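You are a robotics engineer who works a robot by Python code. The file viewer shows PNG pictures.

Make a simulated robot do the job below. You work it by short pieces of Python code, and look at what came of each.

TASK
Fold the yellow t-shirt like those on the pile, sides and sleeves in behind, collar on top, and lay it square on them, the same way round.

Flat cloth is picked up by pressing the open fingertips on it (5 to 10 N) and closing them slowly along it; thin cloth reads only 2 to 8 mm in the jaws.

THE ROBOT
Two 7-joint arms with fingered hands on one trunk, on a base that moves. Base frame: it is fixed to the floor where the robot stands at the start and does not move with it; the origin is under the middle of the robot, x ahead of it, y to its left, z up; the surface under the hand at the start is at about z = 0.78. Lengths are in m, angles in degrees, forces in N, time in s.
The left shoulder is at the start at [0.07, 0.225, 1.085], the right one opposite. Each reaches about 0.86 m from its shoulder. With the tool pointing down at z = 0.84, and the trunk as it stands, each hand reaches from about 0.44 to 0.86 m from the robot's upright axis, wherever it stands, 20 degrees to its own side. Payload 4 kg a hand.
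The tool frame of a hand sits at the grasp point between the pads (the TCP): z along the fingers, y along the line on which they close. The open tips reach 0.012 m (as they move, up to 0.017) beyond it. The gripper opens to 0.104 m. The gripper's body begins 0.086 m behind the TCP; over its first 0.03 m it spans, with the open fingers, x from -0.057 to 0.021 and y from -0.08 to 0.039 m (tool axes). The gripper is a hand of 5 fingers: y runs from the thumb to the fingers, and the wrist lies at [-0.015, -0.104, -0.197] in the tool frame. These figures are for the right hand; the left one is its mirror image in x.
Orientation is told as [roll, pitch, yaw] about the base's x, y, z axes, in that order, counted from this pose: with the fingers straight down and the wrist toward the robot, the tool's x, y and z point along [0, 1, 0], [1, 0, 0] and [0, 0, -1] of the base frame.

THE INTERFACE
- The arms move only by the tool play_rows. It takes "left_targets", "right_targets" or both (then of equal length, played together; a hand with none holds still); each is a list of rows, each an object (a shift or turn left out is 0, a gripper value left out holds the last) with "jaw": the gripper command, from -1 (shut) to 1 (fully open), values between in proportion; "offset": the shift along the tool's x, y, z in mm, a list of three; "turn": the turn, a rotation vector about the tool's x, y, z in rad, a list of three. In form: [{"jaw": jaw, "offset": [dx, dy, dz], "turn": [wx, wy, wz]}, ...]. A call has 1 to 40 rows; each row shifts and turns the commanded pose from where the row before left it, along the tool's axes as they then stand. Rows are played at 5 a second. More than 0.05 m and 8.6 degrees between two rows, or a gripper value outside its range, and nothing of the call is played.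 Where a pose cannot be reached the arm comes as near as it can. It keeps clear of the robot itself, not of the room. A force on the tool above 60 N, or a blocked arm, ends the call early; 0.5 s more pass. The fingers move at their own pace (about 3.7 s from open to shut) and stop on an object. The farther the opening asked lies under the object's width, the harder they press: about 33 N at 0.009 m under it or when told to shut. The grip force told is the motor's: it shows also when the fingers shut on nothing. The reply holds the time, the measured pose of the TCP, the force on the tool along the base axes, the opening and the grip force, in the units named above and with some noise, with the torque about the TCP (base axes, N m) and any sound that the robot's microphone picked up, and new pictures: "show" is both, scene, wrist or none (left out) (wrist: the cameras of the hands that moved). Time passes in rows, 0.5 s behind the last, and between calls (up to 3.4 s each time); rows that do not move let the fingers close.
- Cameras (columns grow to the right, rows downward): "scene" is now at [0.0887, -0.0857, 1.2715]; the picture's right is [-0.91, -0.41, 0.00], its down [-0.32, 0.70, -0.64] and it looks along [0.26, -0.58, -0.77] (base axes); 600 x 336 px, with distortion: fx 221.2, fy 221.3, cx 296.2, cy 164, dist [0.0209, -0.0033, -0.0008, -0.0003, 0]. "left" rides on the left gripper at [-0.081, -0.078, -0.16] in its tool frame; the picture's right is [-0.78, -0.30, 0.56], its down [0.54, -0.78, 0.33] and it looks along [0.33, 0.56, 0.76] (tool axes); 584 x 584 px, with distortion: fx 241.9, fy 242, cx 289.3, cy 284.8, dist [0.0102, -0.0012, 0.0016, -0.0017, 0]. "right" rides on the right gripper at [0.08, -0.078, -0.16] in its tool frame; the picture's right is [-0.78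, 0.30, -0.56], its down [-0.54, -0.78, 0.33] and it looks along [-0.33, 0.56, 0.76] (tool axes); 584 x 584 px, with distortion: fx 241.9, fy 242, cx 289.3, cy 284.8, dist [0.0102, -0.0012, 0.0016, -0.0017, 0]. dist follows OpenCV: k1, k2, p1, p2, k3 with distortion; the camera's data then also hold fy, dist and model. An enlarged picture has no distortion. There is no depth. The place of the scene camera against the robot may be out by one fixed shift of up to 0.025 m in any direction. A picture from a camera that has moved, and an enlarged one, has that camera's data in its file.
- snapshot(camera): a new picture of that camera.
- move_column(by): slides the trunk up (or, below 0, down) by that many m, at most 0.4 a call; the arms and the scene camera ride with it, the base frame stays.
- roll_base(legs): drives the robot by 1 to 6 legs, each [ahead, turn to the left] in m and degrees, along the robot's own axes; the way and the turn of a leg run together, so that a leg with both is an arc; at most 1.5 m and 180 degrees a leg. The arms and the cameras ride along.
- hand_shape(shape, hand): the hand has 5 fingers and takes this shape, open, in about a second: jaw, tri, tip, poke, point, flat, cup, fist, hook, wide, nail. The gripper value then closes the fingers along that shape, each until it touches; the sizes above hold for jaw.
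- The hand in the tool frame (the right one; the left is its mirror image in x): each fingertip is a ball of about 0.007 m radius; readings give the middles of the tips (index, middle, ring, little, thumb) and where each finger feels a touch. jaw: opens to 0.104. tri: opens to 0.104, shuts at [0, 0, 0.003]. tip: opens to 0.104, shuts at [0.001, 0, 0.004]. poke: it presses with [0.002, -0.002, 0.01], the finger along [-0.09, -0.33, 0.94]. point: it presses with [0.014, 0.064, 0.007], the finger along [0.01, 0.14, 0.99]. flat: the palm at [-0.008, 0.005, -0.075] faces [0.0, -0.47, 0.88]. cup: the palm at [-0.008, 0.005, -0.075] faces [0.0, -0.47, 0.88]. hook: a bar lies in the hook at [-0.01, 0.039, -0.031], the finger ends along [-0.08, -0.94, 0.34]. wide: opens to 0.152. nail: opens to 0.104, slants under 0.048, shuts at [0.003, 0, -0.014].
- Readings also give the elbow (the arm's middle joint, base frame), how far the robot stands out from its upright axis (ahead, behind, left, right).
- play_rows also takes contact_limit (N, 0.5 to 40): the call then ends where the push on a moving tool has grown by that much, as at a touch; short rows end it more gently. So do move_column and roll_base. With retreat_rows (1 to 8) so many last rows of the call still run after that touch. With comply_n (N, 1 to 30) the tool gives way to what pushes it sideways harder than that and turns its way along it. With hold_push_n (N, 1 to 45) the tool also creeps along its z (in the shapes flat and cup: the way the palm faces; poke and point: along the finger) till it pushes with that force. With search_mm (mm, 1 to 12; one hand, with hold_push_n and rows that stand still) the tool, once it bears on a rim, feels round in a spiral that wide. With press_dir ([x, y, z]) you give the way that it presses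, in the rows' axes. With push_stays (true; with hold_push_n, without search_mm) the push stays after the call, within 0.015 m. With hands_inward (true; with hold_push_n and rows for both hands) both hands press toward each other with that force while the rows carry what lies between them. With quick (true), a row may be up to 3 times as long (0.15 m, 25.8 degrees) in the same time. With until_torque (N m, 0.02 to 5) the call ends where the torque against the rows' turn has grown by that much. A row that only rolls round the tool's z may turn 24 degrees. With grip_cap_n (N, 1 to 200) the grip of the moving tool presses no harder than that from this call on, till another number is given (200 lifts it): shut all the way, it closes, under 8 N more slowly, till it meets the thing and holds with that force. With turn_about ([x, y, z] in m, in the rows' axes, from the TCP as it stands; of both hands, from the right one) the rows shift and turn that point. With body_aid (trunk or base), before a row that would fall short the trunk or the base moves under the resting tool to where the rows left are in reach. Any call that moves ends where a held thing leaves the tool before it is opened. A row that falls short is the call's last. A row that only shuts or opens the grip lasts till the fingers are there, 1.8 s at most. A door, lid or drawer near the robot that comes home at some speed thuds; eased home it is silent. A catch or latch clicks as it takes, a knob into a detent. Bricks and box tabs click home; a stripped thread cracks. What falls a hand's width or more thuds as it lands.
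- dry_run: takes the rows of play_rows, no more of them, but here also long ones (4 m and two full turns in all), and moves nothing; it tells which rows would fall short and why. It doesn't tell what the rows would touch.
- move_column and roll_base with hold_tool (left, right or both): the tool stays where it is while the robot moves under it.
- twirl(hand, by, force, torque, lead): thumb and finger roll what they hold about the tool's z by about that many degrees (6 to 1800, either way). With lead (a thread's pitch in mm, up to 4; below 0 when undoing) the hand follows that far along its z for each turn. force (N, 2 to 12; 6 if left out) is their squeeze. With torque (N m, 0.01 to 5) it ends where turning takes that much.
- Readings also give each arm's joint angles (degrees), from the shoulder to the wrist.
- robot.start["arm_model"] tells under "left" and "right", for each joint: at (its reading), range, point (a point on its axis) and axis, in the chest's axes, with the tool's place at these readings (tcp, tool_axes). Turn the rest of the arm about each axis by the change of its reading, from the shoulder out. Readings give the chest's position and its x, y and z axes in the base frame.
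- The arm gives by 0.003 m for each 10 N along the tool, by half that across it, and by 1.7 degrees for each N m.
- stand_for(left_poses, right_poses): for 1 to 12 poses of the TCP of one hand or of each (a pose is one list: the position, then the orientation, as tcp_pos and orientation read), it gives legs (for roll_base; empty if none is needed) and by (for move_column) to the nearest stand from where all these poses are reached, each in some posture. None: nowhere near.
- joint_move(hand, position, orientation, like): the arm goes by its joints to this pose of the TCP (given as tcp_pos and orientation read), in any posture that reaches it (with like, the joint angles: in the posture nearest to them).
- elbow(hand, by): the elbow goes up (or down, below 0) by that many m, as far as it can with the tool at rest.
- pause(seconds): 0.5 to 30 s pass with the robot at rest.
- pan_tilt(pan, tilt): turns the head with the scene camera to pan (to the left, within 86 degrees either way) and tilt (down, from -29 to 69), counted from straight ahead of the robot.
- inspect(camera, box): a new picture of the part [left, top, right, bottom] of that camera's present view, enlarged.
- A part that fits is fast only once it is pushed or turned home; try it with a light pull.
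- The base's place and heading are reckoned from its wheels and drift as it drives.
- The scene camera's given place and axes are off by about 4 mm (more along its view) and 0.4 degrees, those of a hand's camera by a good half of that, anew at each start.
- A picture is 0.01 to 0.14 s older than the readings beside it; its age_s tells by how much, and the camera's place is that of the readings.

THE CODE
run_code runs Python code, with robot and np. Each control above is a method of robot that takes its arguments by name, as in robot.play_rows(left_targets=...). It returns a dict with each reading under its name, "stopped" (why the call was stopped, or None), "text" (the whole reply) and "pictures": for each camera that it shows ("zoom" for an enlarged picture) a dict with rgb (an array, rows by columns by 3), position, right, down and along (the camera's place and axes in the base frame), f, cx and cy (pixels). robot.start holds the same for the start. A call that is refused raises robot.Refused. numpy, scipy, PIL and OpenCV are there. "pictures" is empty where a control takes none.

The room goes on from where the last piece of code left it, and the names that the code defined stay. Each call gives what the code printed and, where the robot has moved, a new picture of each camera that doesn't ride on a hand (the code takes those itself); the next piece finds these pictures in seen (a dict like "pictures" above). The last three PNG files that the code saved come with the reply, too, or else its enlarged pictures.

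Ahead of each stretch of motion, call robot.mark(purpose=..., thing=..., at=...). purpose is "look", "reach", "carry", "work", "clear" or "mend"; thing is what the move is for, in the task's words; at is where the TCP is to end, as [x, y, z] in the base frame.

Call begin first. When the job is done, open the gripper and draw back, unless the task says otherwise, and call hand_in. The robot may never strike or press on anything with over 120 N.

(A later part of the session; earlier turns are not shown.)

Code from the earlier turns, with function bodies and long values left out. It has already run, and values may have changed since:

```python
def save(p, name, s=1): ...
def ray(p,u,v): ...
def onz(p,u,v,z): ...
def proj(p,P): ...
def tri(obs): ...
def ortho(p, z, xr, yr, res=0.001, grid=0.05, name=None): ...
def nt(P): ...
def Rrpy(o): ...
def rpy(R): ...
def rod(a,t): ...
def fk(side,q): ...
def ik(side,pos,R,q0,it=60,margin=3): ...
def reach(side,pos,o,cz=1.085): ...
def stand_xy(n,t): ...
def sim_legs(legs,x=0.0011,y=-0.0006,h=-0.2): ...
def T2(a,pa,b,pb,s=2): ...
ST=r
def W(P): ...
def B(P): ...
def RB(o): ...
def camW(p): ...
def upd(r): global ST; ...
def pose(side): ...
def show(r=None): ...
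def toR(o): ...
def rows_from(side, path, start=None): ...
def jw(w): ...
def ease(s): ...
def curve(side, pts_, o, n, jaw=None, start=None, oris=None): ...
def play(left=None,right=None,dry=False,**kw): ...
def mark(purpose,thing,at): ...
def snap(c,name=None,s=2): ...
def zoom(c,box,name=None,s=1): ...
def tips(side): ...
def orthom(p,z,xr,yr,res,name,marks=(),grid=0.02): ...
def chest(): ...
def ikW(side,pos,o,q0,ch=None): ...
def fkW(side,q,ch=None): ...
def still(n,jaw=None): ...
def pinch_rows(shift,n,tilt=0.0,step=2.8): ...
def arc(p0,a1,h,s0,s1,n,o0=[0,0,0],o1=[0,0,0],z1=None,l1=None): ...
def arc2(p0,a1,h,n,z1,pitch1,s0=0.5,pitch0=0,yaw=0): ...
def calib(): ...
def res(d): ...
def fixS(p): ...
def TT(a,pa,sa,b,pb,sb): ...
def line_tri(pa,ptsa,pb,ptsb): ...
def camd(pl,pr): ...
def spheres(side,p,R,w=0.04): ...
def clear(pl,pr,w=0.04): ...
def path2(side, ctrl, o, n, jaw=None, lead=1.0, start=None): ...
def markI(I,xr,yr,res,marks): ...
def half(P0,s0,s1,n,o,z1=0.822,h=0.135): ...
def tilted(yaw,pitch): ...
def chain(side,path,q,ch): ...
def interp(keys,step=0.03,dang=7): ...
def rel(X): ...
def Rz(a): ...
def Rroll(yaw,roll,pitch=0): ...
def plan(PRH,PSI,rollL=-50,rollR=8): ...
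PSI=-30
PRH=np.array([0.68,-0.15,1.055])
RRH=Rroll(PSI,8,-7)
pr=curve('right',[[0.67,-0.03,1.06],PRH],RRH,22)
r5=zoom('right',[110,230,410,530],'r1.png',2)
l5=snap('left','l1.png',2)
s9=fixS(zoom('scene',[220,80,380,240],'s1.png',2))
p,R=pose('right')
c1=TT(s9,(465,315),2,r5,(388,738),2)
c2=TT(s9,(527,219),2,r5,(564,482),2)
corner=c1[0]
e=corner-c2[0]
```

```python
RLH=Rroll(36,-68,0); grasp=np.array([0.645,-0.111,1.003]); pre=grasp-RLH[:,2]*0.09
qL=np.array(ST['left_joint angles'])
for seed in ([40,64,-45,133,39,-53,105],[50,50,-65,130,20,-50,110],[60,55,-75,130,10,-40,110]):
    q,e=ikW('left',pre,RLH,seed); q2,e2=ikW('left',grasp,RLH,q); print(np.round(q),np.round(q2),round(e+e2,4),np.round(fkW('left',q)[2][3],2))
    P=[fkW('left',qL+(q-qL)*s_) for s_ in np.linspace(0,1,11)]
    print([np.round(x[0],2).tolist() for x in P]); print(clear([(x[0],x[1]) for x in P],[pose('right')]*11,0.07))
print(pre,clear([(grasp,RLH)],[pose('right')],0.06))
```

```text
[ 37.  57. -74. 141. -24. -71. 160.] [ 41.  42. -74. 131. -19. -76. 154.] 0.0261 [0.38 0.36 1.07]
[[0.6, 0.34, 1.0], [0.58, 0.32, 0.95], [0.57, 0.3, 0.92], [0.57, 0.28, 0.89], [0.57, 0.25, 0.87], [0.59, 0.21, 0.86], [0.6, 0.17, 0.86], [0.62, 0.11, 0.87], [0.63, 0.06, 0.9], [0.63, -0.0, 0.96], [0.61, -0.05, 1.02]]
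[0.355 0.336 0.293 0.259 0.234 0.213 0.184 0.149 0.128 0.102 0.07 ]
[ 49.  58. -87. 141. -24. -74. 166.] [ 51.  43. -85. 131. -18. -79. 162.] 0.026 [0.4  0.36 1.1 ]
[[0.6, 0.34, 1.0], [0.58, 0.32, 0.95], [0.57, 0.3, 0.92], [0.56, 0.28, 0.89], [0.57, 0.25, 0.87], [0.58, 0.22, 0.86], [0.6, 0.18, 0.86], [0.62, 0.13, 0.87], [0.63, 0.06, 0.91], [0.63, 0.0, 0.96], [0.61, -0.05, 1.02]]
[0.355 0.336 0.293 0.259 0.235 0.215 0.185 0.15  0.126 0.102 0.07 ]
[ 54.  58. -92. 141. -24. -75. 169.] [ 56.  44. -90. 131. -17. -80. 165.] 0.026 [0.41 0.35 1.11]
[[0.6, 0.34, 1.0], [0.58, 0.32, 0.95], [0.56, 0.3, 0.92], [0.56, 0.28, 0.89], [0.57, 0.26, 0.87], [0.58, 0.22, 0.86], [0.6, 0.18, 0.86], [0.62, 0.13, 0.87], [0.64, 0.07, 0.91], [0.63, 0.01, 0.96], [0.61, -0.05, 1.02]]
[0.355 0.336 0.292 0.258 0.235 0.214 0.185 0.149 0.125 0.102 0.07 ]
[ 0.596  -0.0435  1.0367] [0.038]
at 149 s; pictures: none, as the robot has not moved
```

```python
RLH=Rroll(20,-62,8); pre=grasp-RLH[:,2]*0.075
q,e=ikW('left',pre,RLH,[40,64,-45,133,39,-53,105]); q2,e2=ikW('left',grasp,RLH,q); print(pre,np.round(q),np.round(q2),e+e2)
pl=path2('left',[[0.70,0.22,1.03],[0.64,0.05,1.06],pre],RLH,18,jw(0.062))
print(clear(pl+[(grasp,RLH)],[pose('right')]*19,0.06))
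flat=pose('right')[0]+Rz(-22)@np.array([0,0.072,-0.018]); RF=Rroll(-22,-50,0)
print(flat,clear([(flat,RF)],[pose('right')],0.005))
more=interp([(pre,RLH),(grasp,RLH),(flat,RF)])
play(pl+more,None,dry=True)
res_=chain('left',pl+more,qL,None); print([np.round(x[0]).astype(int).tolist() for x in res_[::4]],max(x[1] for x in res_))
```

```text
[ 0.627  -0.0471  1.0379] [ 27.  60. -42. 138.  22. -53. 126.] [ 29.  44. -49. 130.  13. -58. 124.] 7.852085083625873e-06
[0.351 0.344 0.333 0.319 0.303 0.282 0.257 0.232 0.207 0.183 0.159 0.138
 0.119 0.103 0.09  0.08  0.074 0.065 0.037]
[ 0.7055 -0.0833  1.0354] [0.027]
every row is in reach
left fingertips at the last pose, as now bent (base frame): [[0.506, -0.728, 1.04], [0.513, -0.719, 1.027], [0.524, -0.71, 1.016], [0.538, -0.698, 1.014], [0.449, -0.663, 1.036]]
[[53, 97, -63, 93, 129, -59, -59], [53, 92, -61, 96, 129, -52, -34], [53, 89, -61, 110, 116, -36, 5], [53, 82, -63, 127, 65, -28, 76], [42, 68, -57, 136, 24, -45, 129], [39, 49, -61, 130, 10, -56, 134], [63, 58, -76, 115, 54, -28, 92]] 0.0001916891834145747
at 149 s; pictures: scene
```

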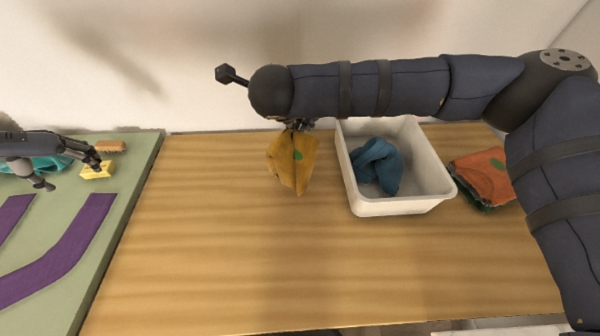

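```python
show()
print(grasp,pre,flat)
for p in pl: print(np.round(p[0],3), p[2])
cs=snap('scene','s.png'); cl=snap('left','l.png'); cr=snap('right','r.png')
```

```text
t 146.3 stopped None
left pos [0.5998 0.3398 0.9999] rpy [  0.    0.2 -55.1] F [-1.1 -0.   0.6] w 0.0725 gf 0.0 q [53.2, 98.6, -63.3, 94.4, 127.3, -59.4, -63.3] elb [0.246 0.433 1.251]
right pos [ 0.6785 -0.15    1.0534] rpy [  8.1  -7.3 -30.3] F [ 0.1 -0.8 -1.6] w 0.0 gf 13.5 q [95.2, 11.3, -94.3, 101.8, 50.7, -97.0, 114.6] elb [ 0.489 -0.427  1.253]
stops so far: 1
[ 0.645 -0.111  1.003] [ 0.627  -0.0471  1.0379] [ 0.7055 -0.0833  1.0354]
[0.607 0.331 1.002] 0.1923076923076923
[0.615 0.319 1.005] 0.1923076923076923
[0.625 0.303 1.009] 0.1923076923076923
[0.634 0.284 1.013] 0.1923076923076923
[0.643 0.262 1.018] 0.1923076923076923
[0.649 0.237 1.023] 0.1923076923076923
[0.654 0.21  1.028] 0.1923076923076923
[0.656 0.182 1.032] 0.1923076923076923
[0.657 0.153 1.037] 0.1923076923076923
[0.655 0.124 1.04 ] 0.1923076923076923
[0.652 0.095 1.043] 0.1923076923076923
[0.648 0.068 1.045] 0.1923076923076923
[0.643 0.042 1.045] 0.1923076923076923
[0.639 0.018 1.045] 0.1923076923076923
[ 0.634 -0.003  1.044] 0.1923076923076923
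[ 0.631 -0.021  1.042] 0.1923076923076923
[ 0.629 -0.036  1.04 ] 0.1923076923076923
[ 0.627 -0.047  1.038] 0.1923076923076923
at 149 s; pictures: s.png, l.png, r.png
```

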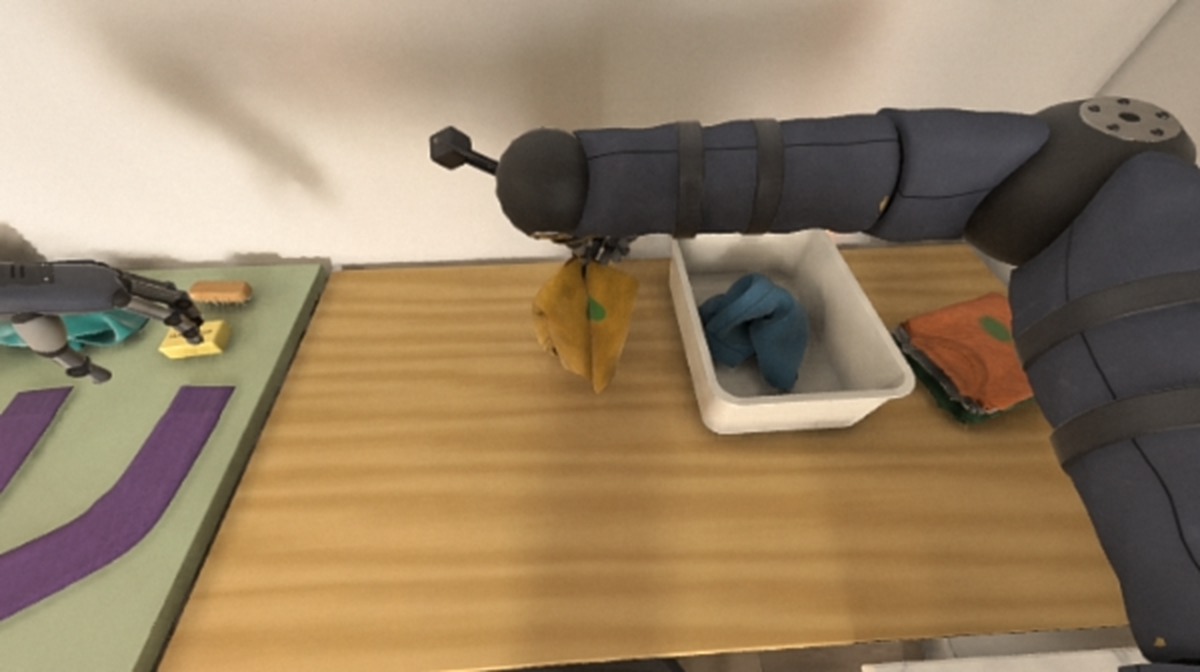

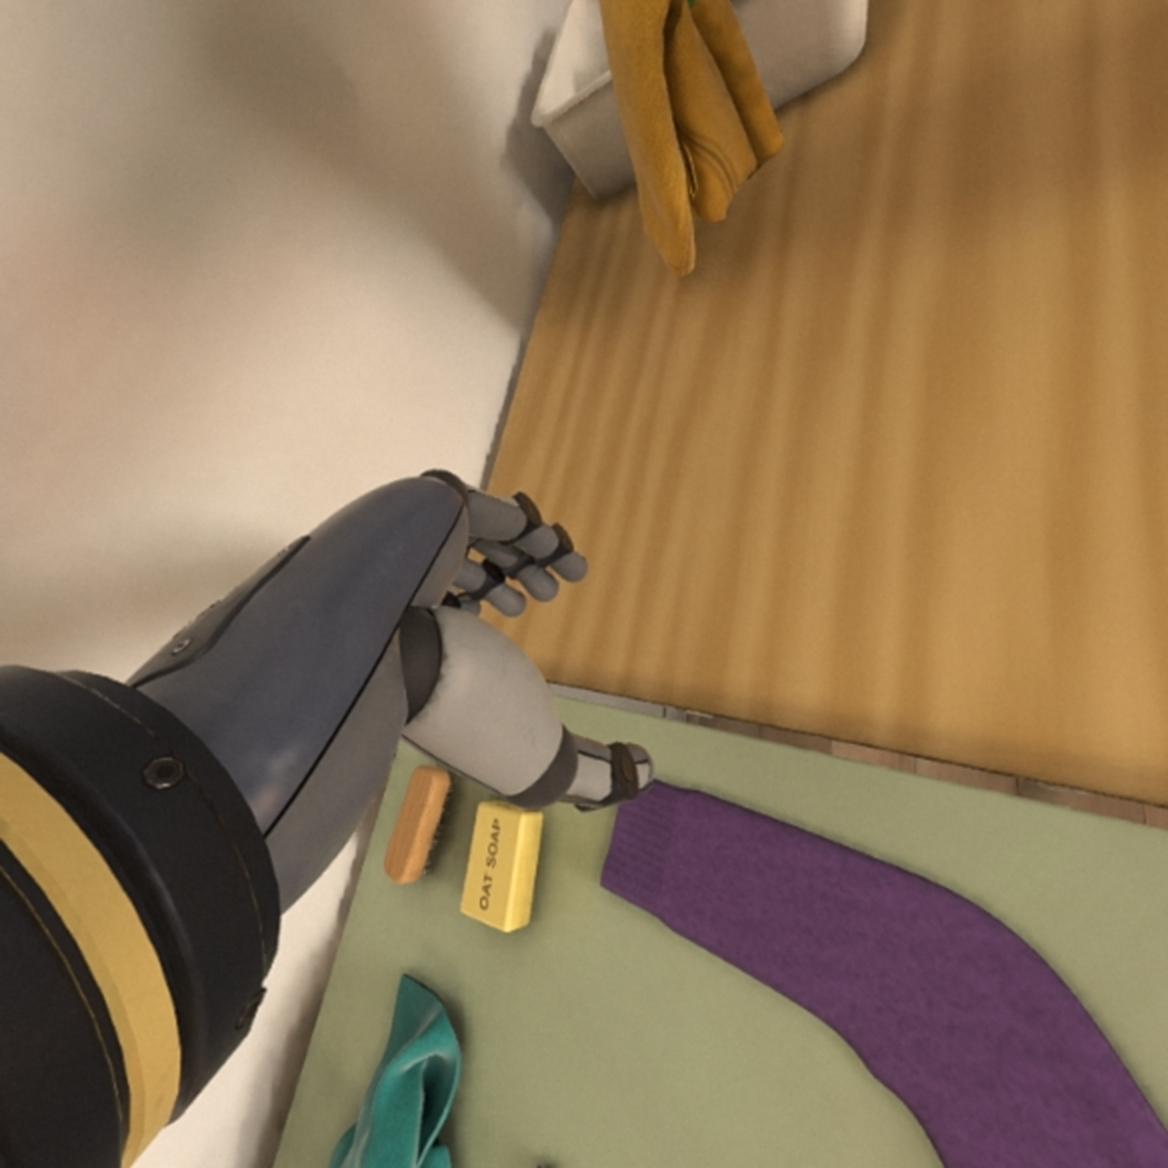

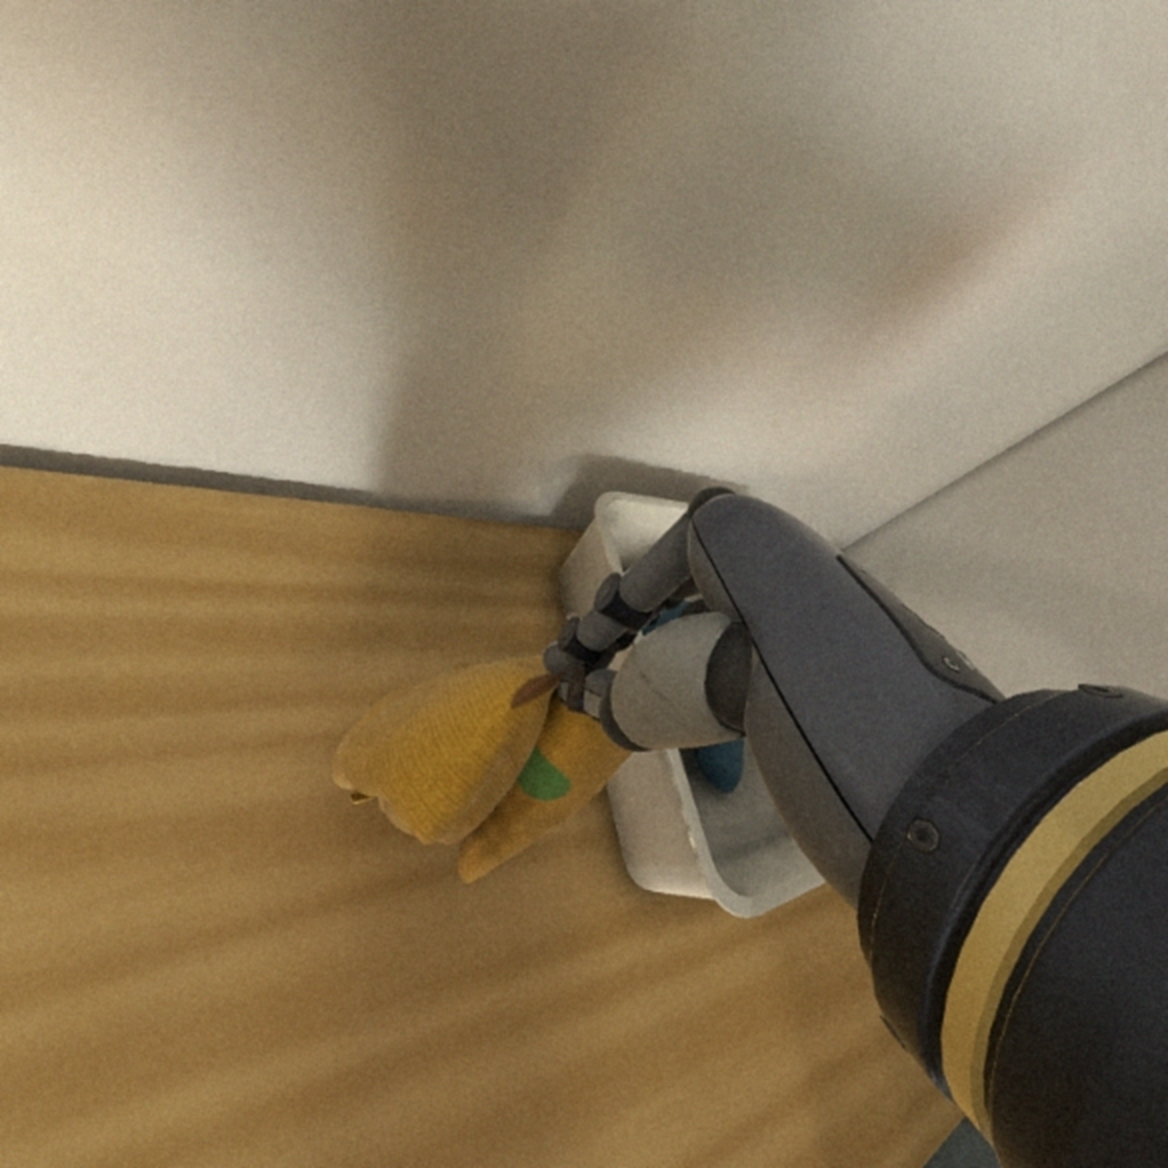

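```python
pr_,Rr_=pose('right')
print(clear(pl,[(pr_,Rr_,None)]*len(pl),w=0.06))
assert clear(pl,[(pr_,Rr_,None)]*len(pl),w=0.06).min()>0.005
mark('mend','left corner of the yellow t-shirt fold',grasp)
r=play(left=pl)
cs=zoom('scene',[220,90,370,220],'s.png'); cl=snap('left','l.png'); cr=snap('right','r.png')
```

```text
[0.351 0.344 0.333 0.319 0.303 0.282 0.257 0.232 0.207 0.183 0.159 0.138
 0.119 0.103 0.09  0.08  0.074 0.065]
t 152.6 stopped None
left pos [ 0.628  -0.047   1.0402] rpy [-62.4   8.2  20.1] F [ 0.6 -1.1  0.2] w 0.0639 gf 0.1 q [38.2, 64.8, -54.6, 137.6, 19.1, -50.2, 135.2] elb [0.366 0.38  1.11 ]
right pos [ 0.6788 -0.1502  1.0536] rpy [  8.2  -7.3 -30.2] F [ 0.2 -1.  -1.6] w 0.0 gf 13.9 q [95.2, 11.3, -94.3, 101.8, 50.6, -96.9, 114.5] elb [ 0.489 -0.428  1.253]
stops so far: 1
at 153 s; pictures: scene, s.png, l.png, r.png
```

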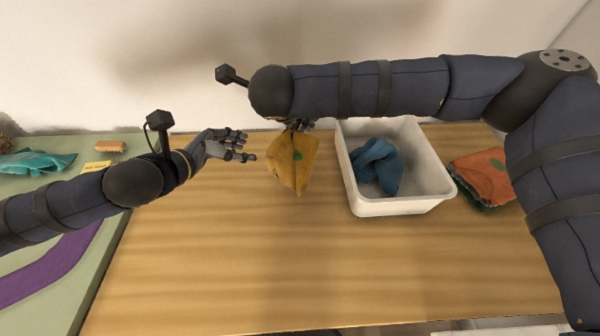

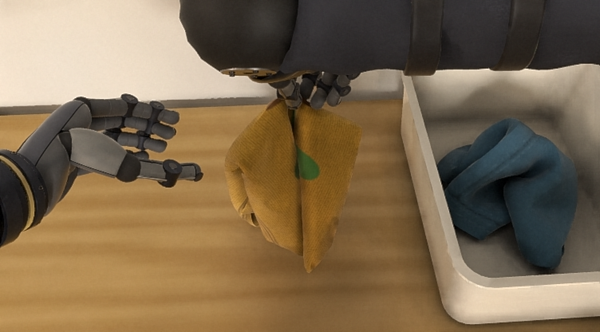

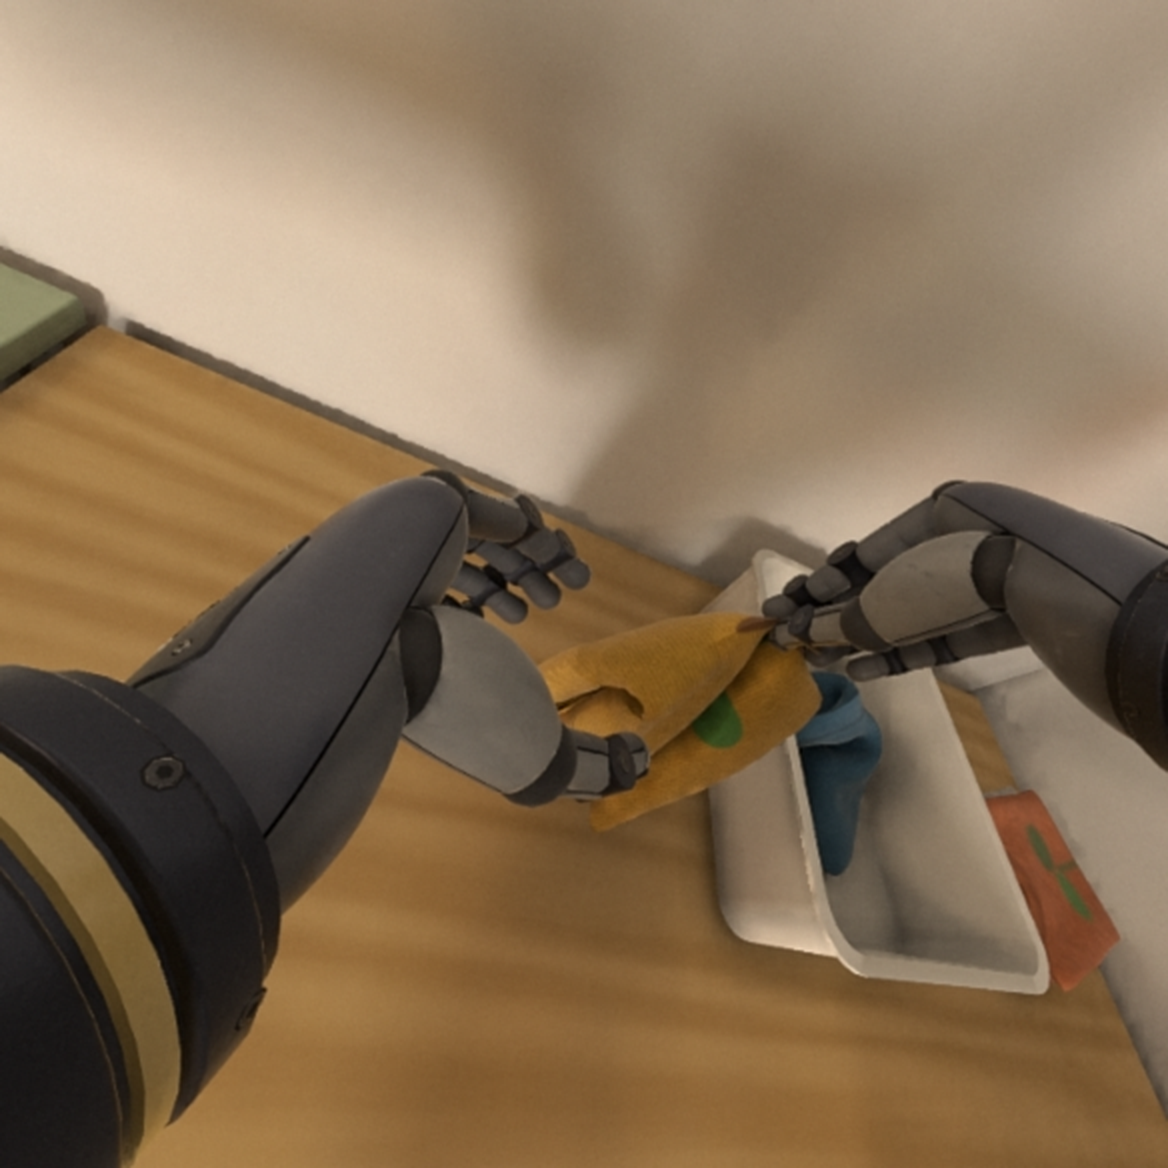

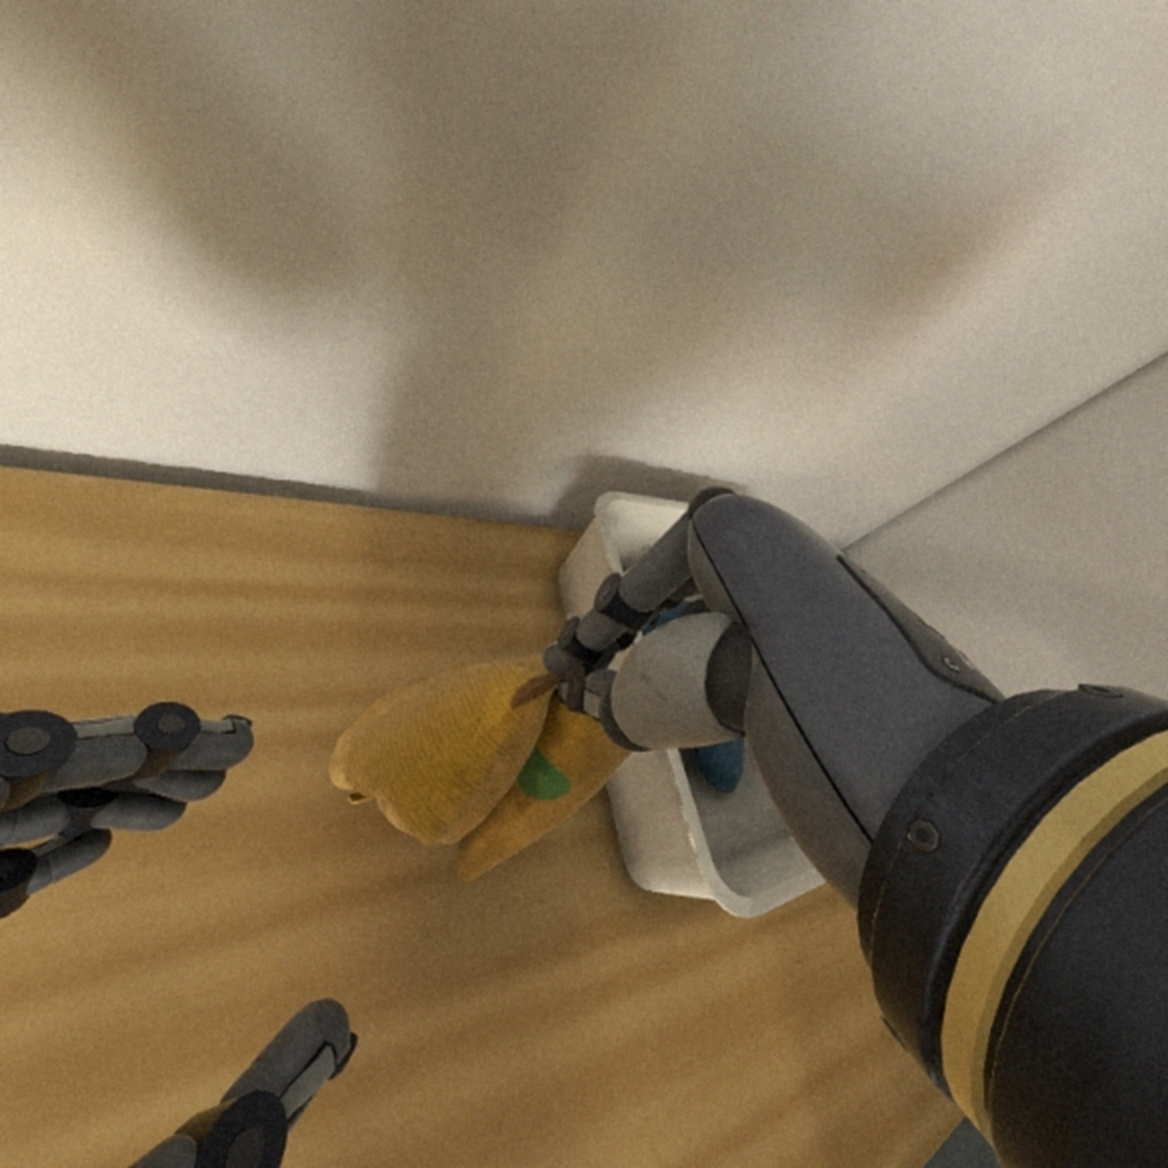

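```python
zl=zoom('left',[250,270,430,450],'zl.png',1); zr=zoom('right',[130,290,330,490],'zr.png',1); zs=zoom('scene',[250,115,340,205],'zs.png',1)
for z in (zl,zr,zs): print(z['rgb'].shape)
from PIL import Image, ImageDraw
def drawpts(cam,pts,name,s=2,cols=None):
    I=Image.fromarray(cam['rgb'].astype(np.uint8)).resize((cam['rgb'].shape[1]*s,cam['rgb'].shape[0]*s),Image.BICUBIC); d=ImageDraw.Draw(I)
    uv=proj(cam,np.array(pts,float))
    for i,(u,v) in enumerate(uv):
        u=(u+.5)*s; v=(v+.5)*s
        d.ellipse([u-5,v-5,u+5,v+5],outline=(255,0,0),width=2); d.text((u+6,v-6),str(i),fill=(255,255,255))
    I.save(name)
tl=np.array(ST['left_fingertips'])@RLH.T+grasp
print(tl)
P=[grasp,[0.630,-0.096,1.008]]+list(tl)
drawpts(zl,P,'zl.png');drawpts(zr,P,'zr.png');drawpts(fixS(zs),P,'zs.png')
```

```text
(584, 584, 3)
(584, 584, 3)
(332, 600, 3)
[[ 0.6824 -0.1038  1.001 ]
 [ 0.6788 -0.0968  0.9868]
 [ 0.6734 -0.0869  0.9731]
 [ 0.6673 -0.0706  0.9668]
 [ 0.6096 -0.1263  1.0072]]
at 153 s; pictures: zl.png, zr.png, zs.png
```

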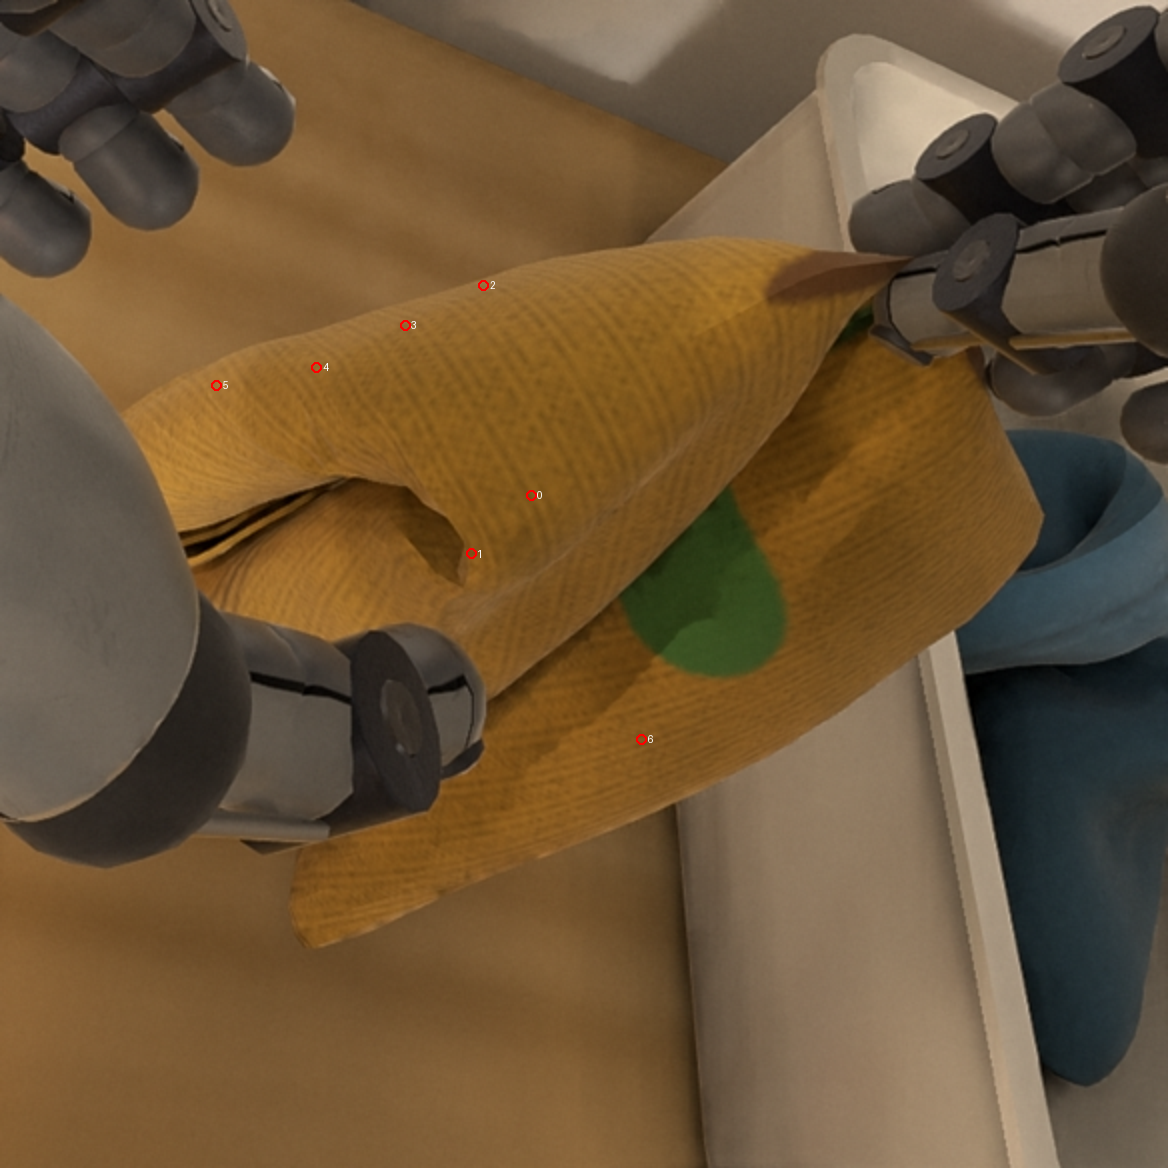

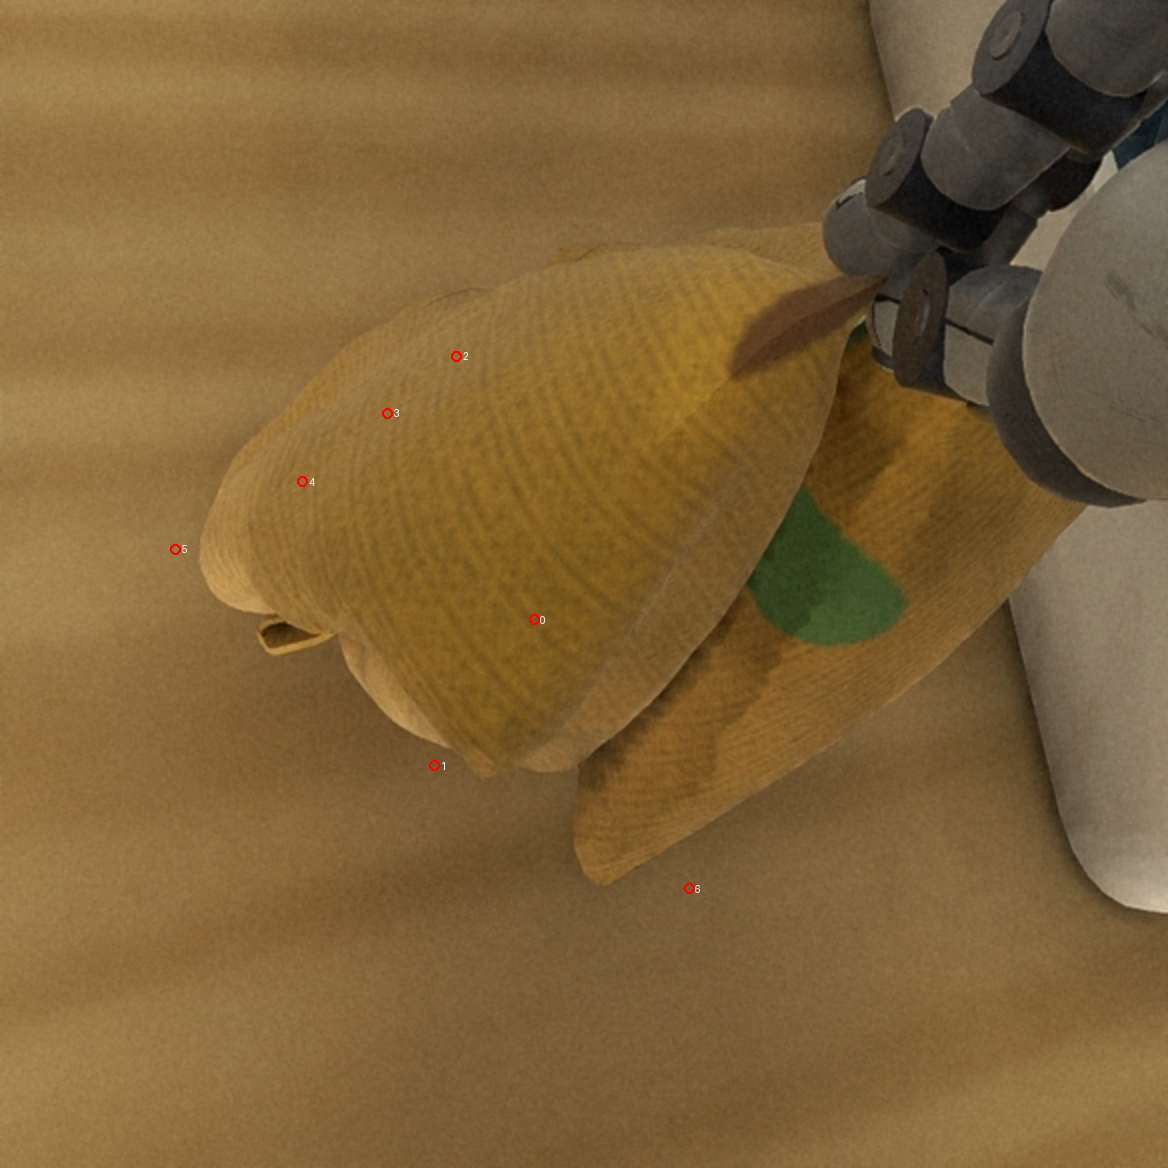

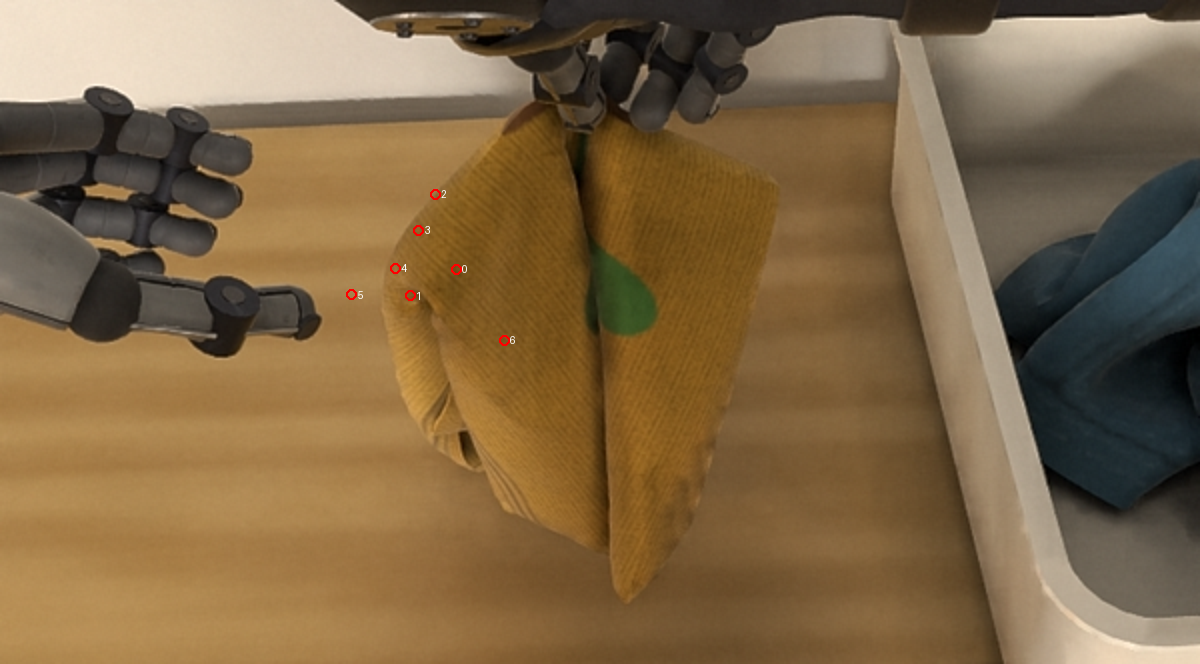

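```python
zsf=fixS(zs)
print('corner',TT(zl,(465,590),2,zr,(490,778),2), TT(zl,(465,590),2,zsf,(430,307),2))
print('stem tip',TT(zl,(767,297),2,zr,(730,378),2))
print('right corner',TT(zl,(1043,515),2,zsf,(778,182),2))
print('right shoulder',TT(zl,(312,947),2,zr,(603,884),2),TT(zl,(312,947),2,zsf,(628,602),2))
# dense stereo left/right by plane sweep along rays
def epi(camA,px,sA,camB,sB,name,ds):
    o,d=ray(camA,(px[0]+.5)/sA-.5,(px[1]+.5)/sA-.5); d=d/np.linalg.norm(d)
    pts=[o+d*t for t in ds]
    return pts
pts=[]
for px in [(410,487),(350,478),(250,508)]:
    q=epi(zl,px,2,zr,2,None,[0.26,0.28,0.30,0.32,0.34]); pts+=q
for i,p in enumerate(pts): print(i,np.round(p,3))
drawpts(zr,pts,'zr.png'); drawpts(zsf,pts,'zs.png')
```

```text
corner (array([ 0.6287, -0.1044,  0.9959]), 0.0016) (array([ 0.6293, -0.1014,  1.    ]), 0.0015)
stem tip (array([ 0.6644, -0.1248,  1.0458]), 0.001)
right corner (array([ 0.6688, -0.2233,  1.0115]), 0.0004)
right shoulder (array([ 0.6062, -0.1679,  0.8374]), 0.001) (array([ 0.6071, -0.168 ,  0.836 ]), 0.0001)
0 [ 0.645 -0.094  0.994]
1 [ 0.653 -0.104  0.978]
2 [ 0.661 -0.113  0.963]
3 [ 0.669 -0.123  0.947]
4 [ 0.678 -0.133  0.932]
5 [ 0.646 -0.086  0.989]
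6 [ 0.654 -0.095  0.973]
7 [ 0.662 -0.104  0.958]
8 [ 0.671 -0.113  0.942]
9 [ 0.679 -0.122  0.926]
10 [ 0.641 -0.073  0.98 ]
11 [ 0.648 -0.081  0.963]
12 [ 0.656 -0.089  0.947]
13 [ 0.664 -0.097  0.93 ]
14 [ 0.672 -0.105  0.914]
at 153 s; pictures: zr.png, zs.png
```

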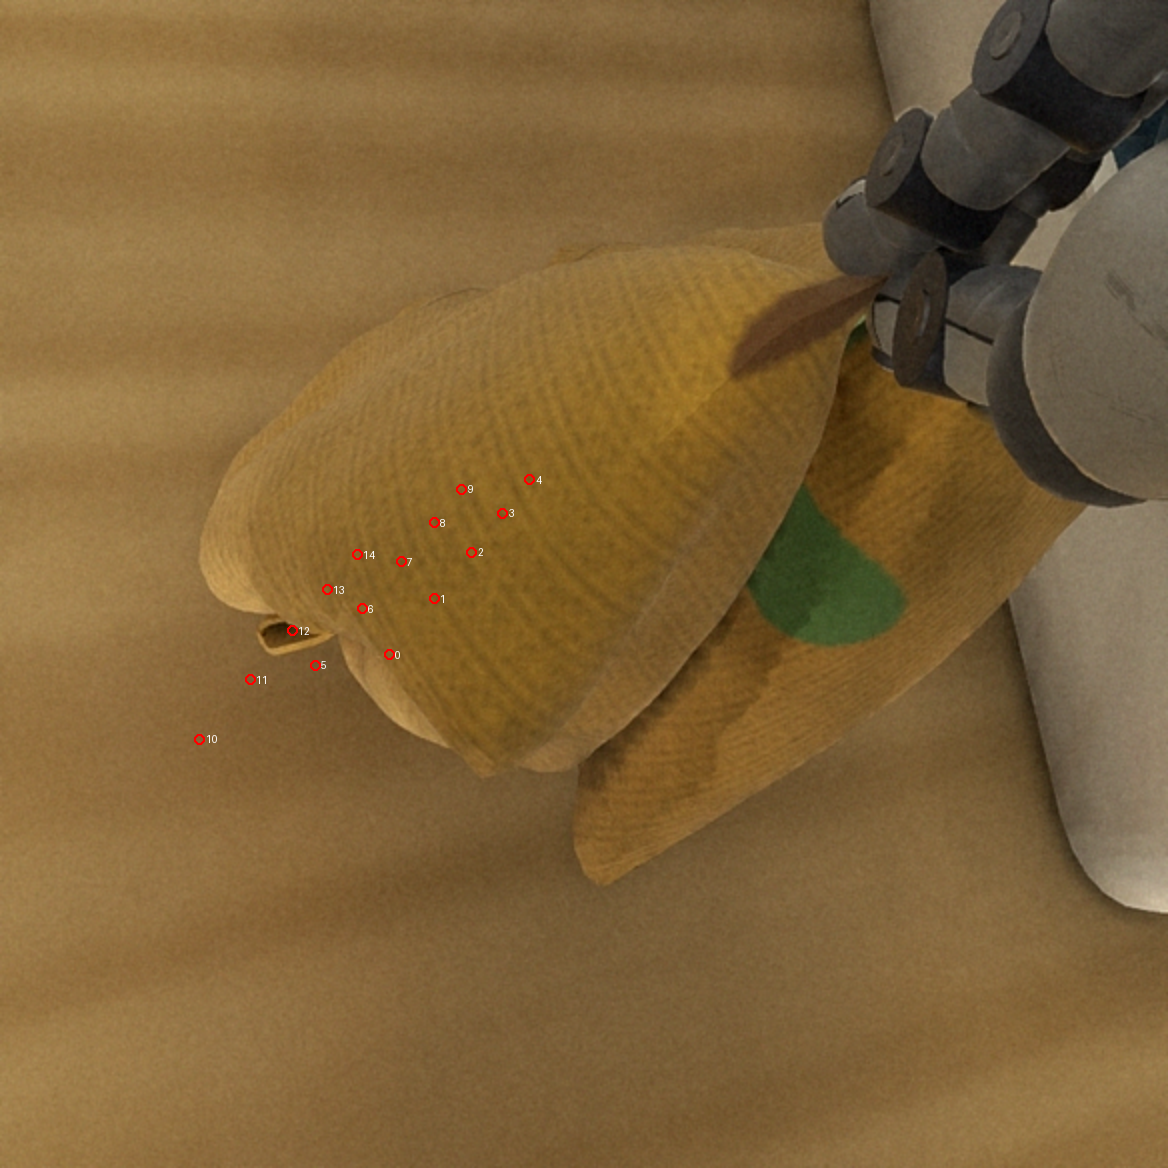

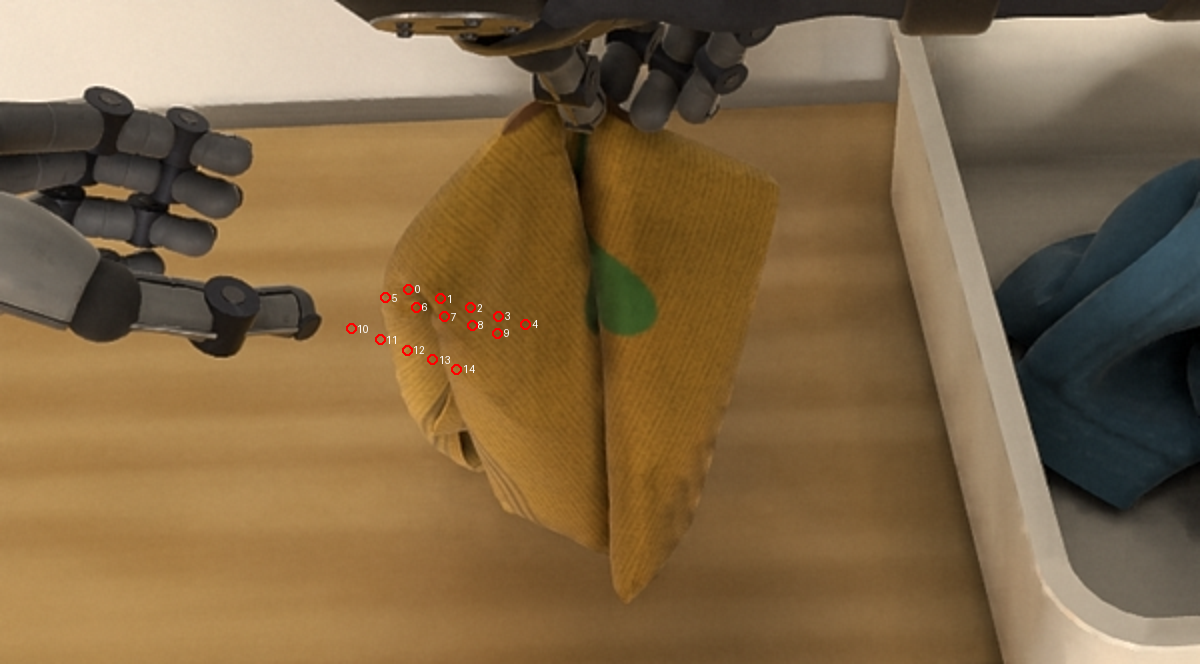

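```python
grasp=np.array([0.647,-0.1135,1.000])
p1=curve('left',[grasp],RLH,6,jw(0.072))
print(clear(p1,[(pr_,Rr_,None)]*len(p1),w=0.07))
assert clear(p1,[(pr_,Rr_,None)]*len(p1),w=0.07).min()>0.005
r=play(left=p1)
zl=zoom('left',[200,220,420,440],'zl.png',2); zr=zoom('right',[110,280,340,510],'zr.png',2); zs=zoom('scene',[240,115,340,205],'zs.png',2)
```

```text
[0.056 0.05  0.042 0.036 0.035 0.037]
t 154.1 stopped None
left pos [ 0.6473 -0.1141  0.9992] rpy [-61.9   8.   20. ] F [1.5 0.4 0.1] w 0.0741 gf 0.0 q [38.5, 48.2, -60.1, 128.8, 10.1, -56.1, 133.5] elb [0.407 0.318 1.05 ]
right pos [ 0.6788 -0.1503  1.0535] rpy [  8.2  -7.3 -30.2] F [ 0.3 -1.2 -2.2] w 0.0 gf 14.0 q [95.2, 11.3, -94.3, 101.8, 50.6, -96.9, 114.6] elb [ 0.489 -0.427  1.253]
stops so far: 1
at 155 s; pictures: scene, zl.png, zr.png, zs.png
```

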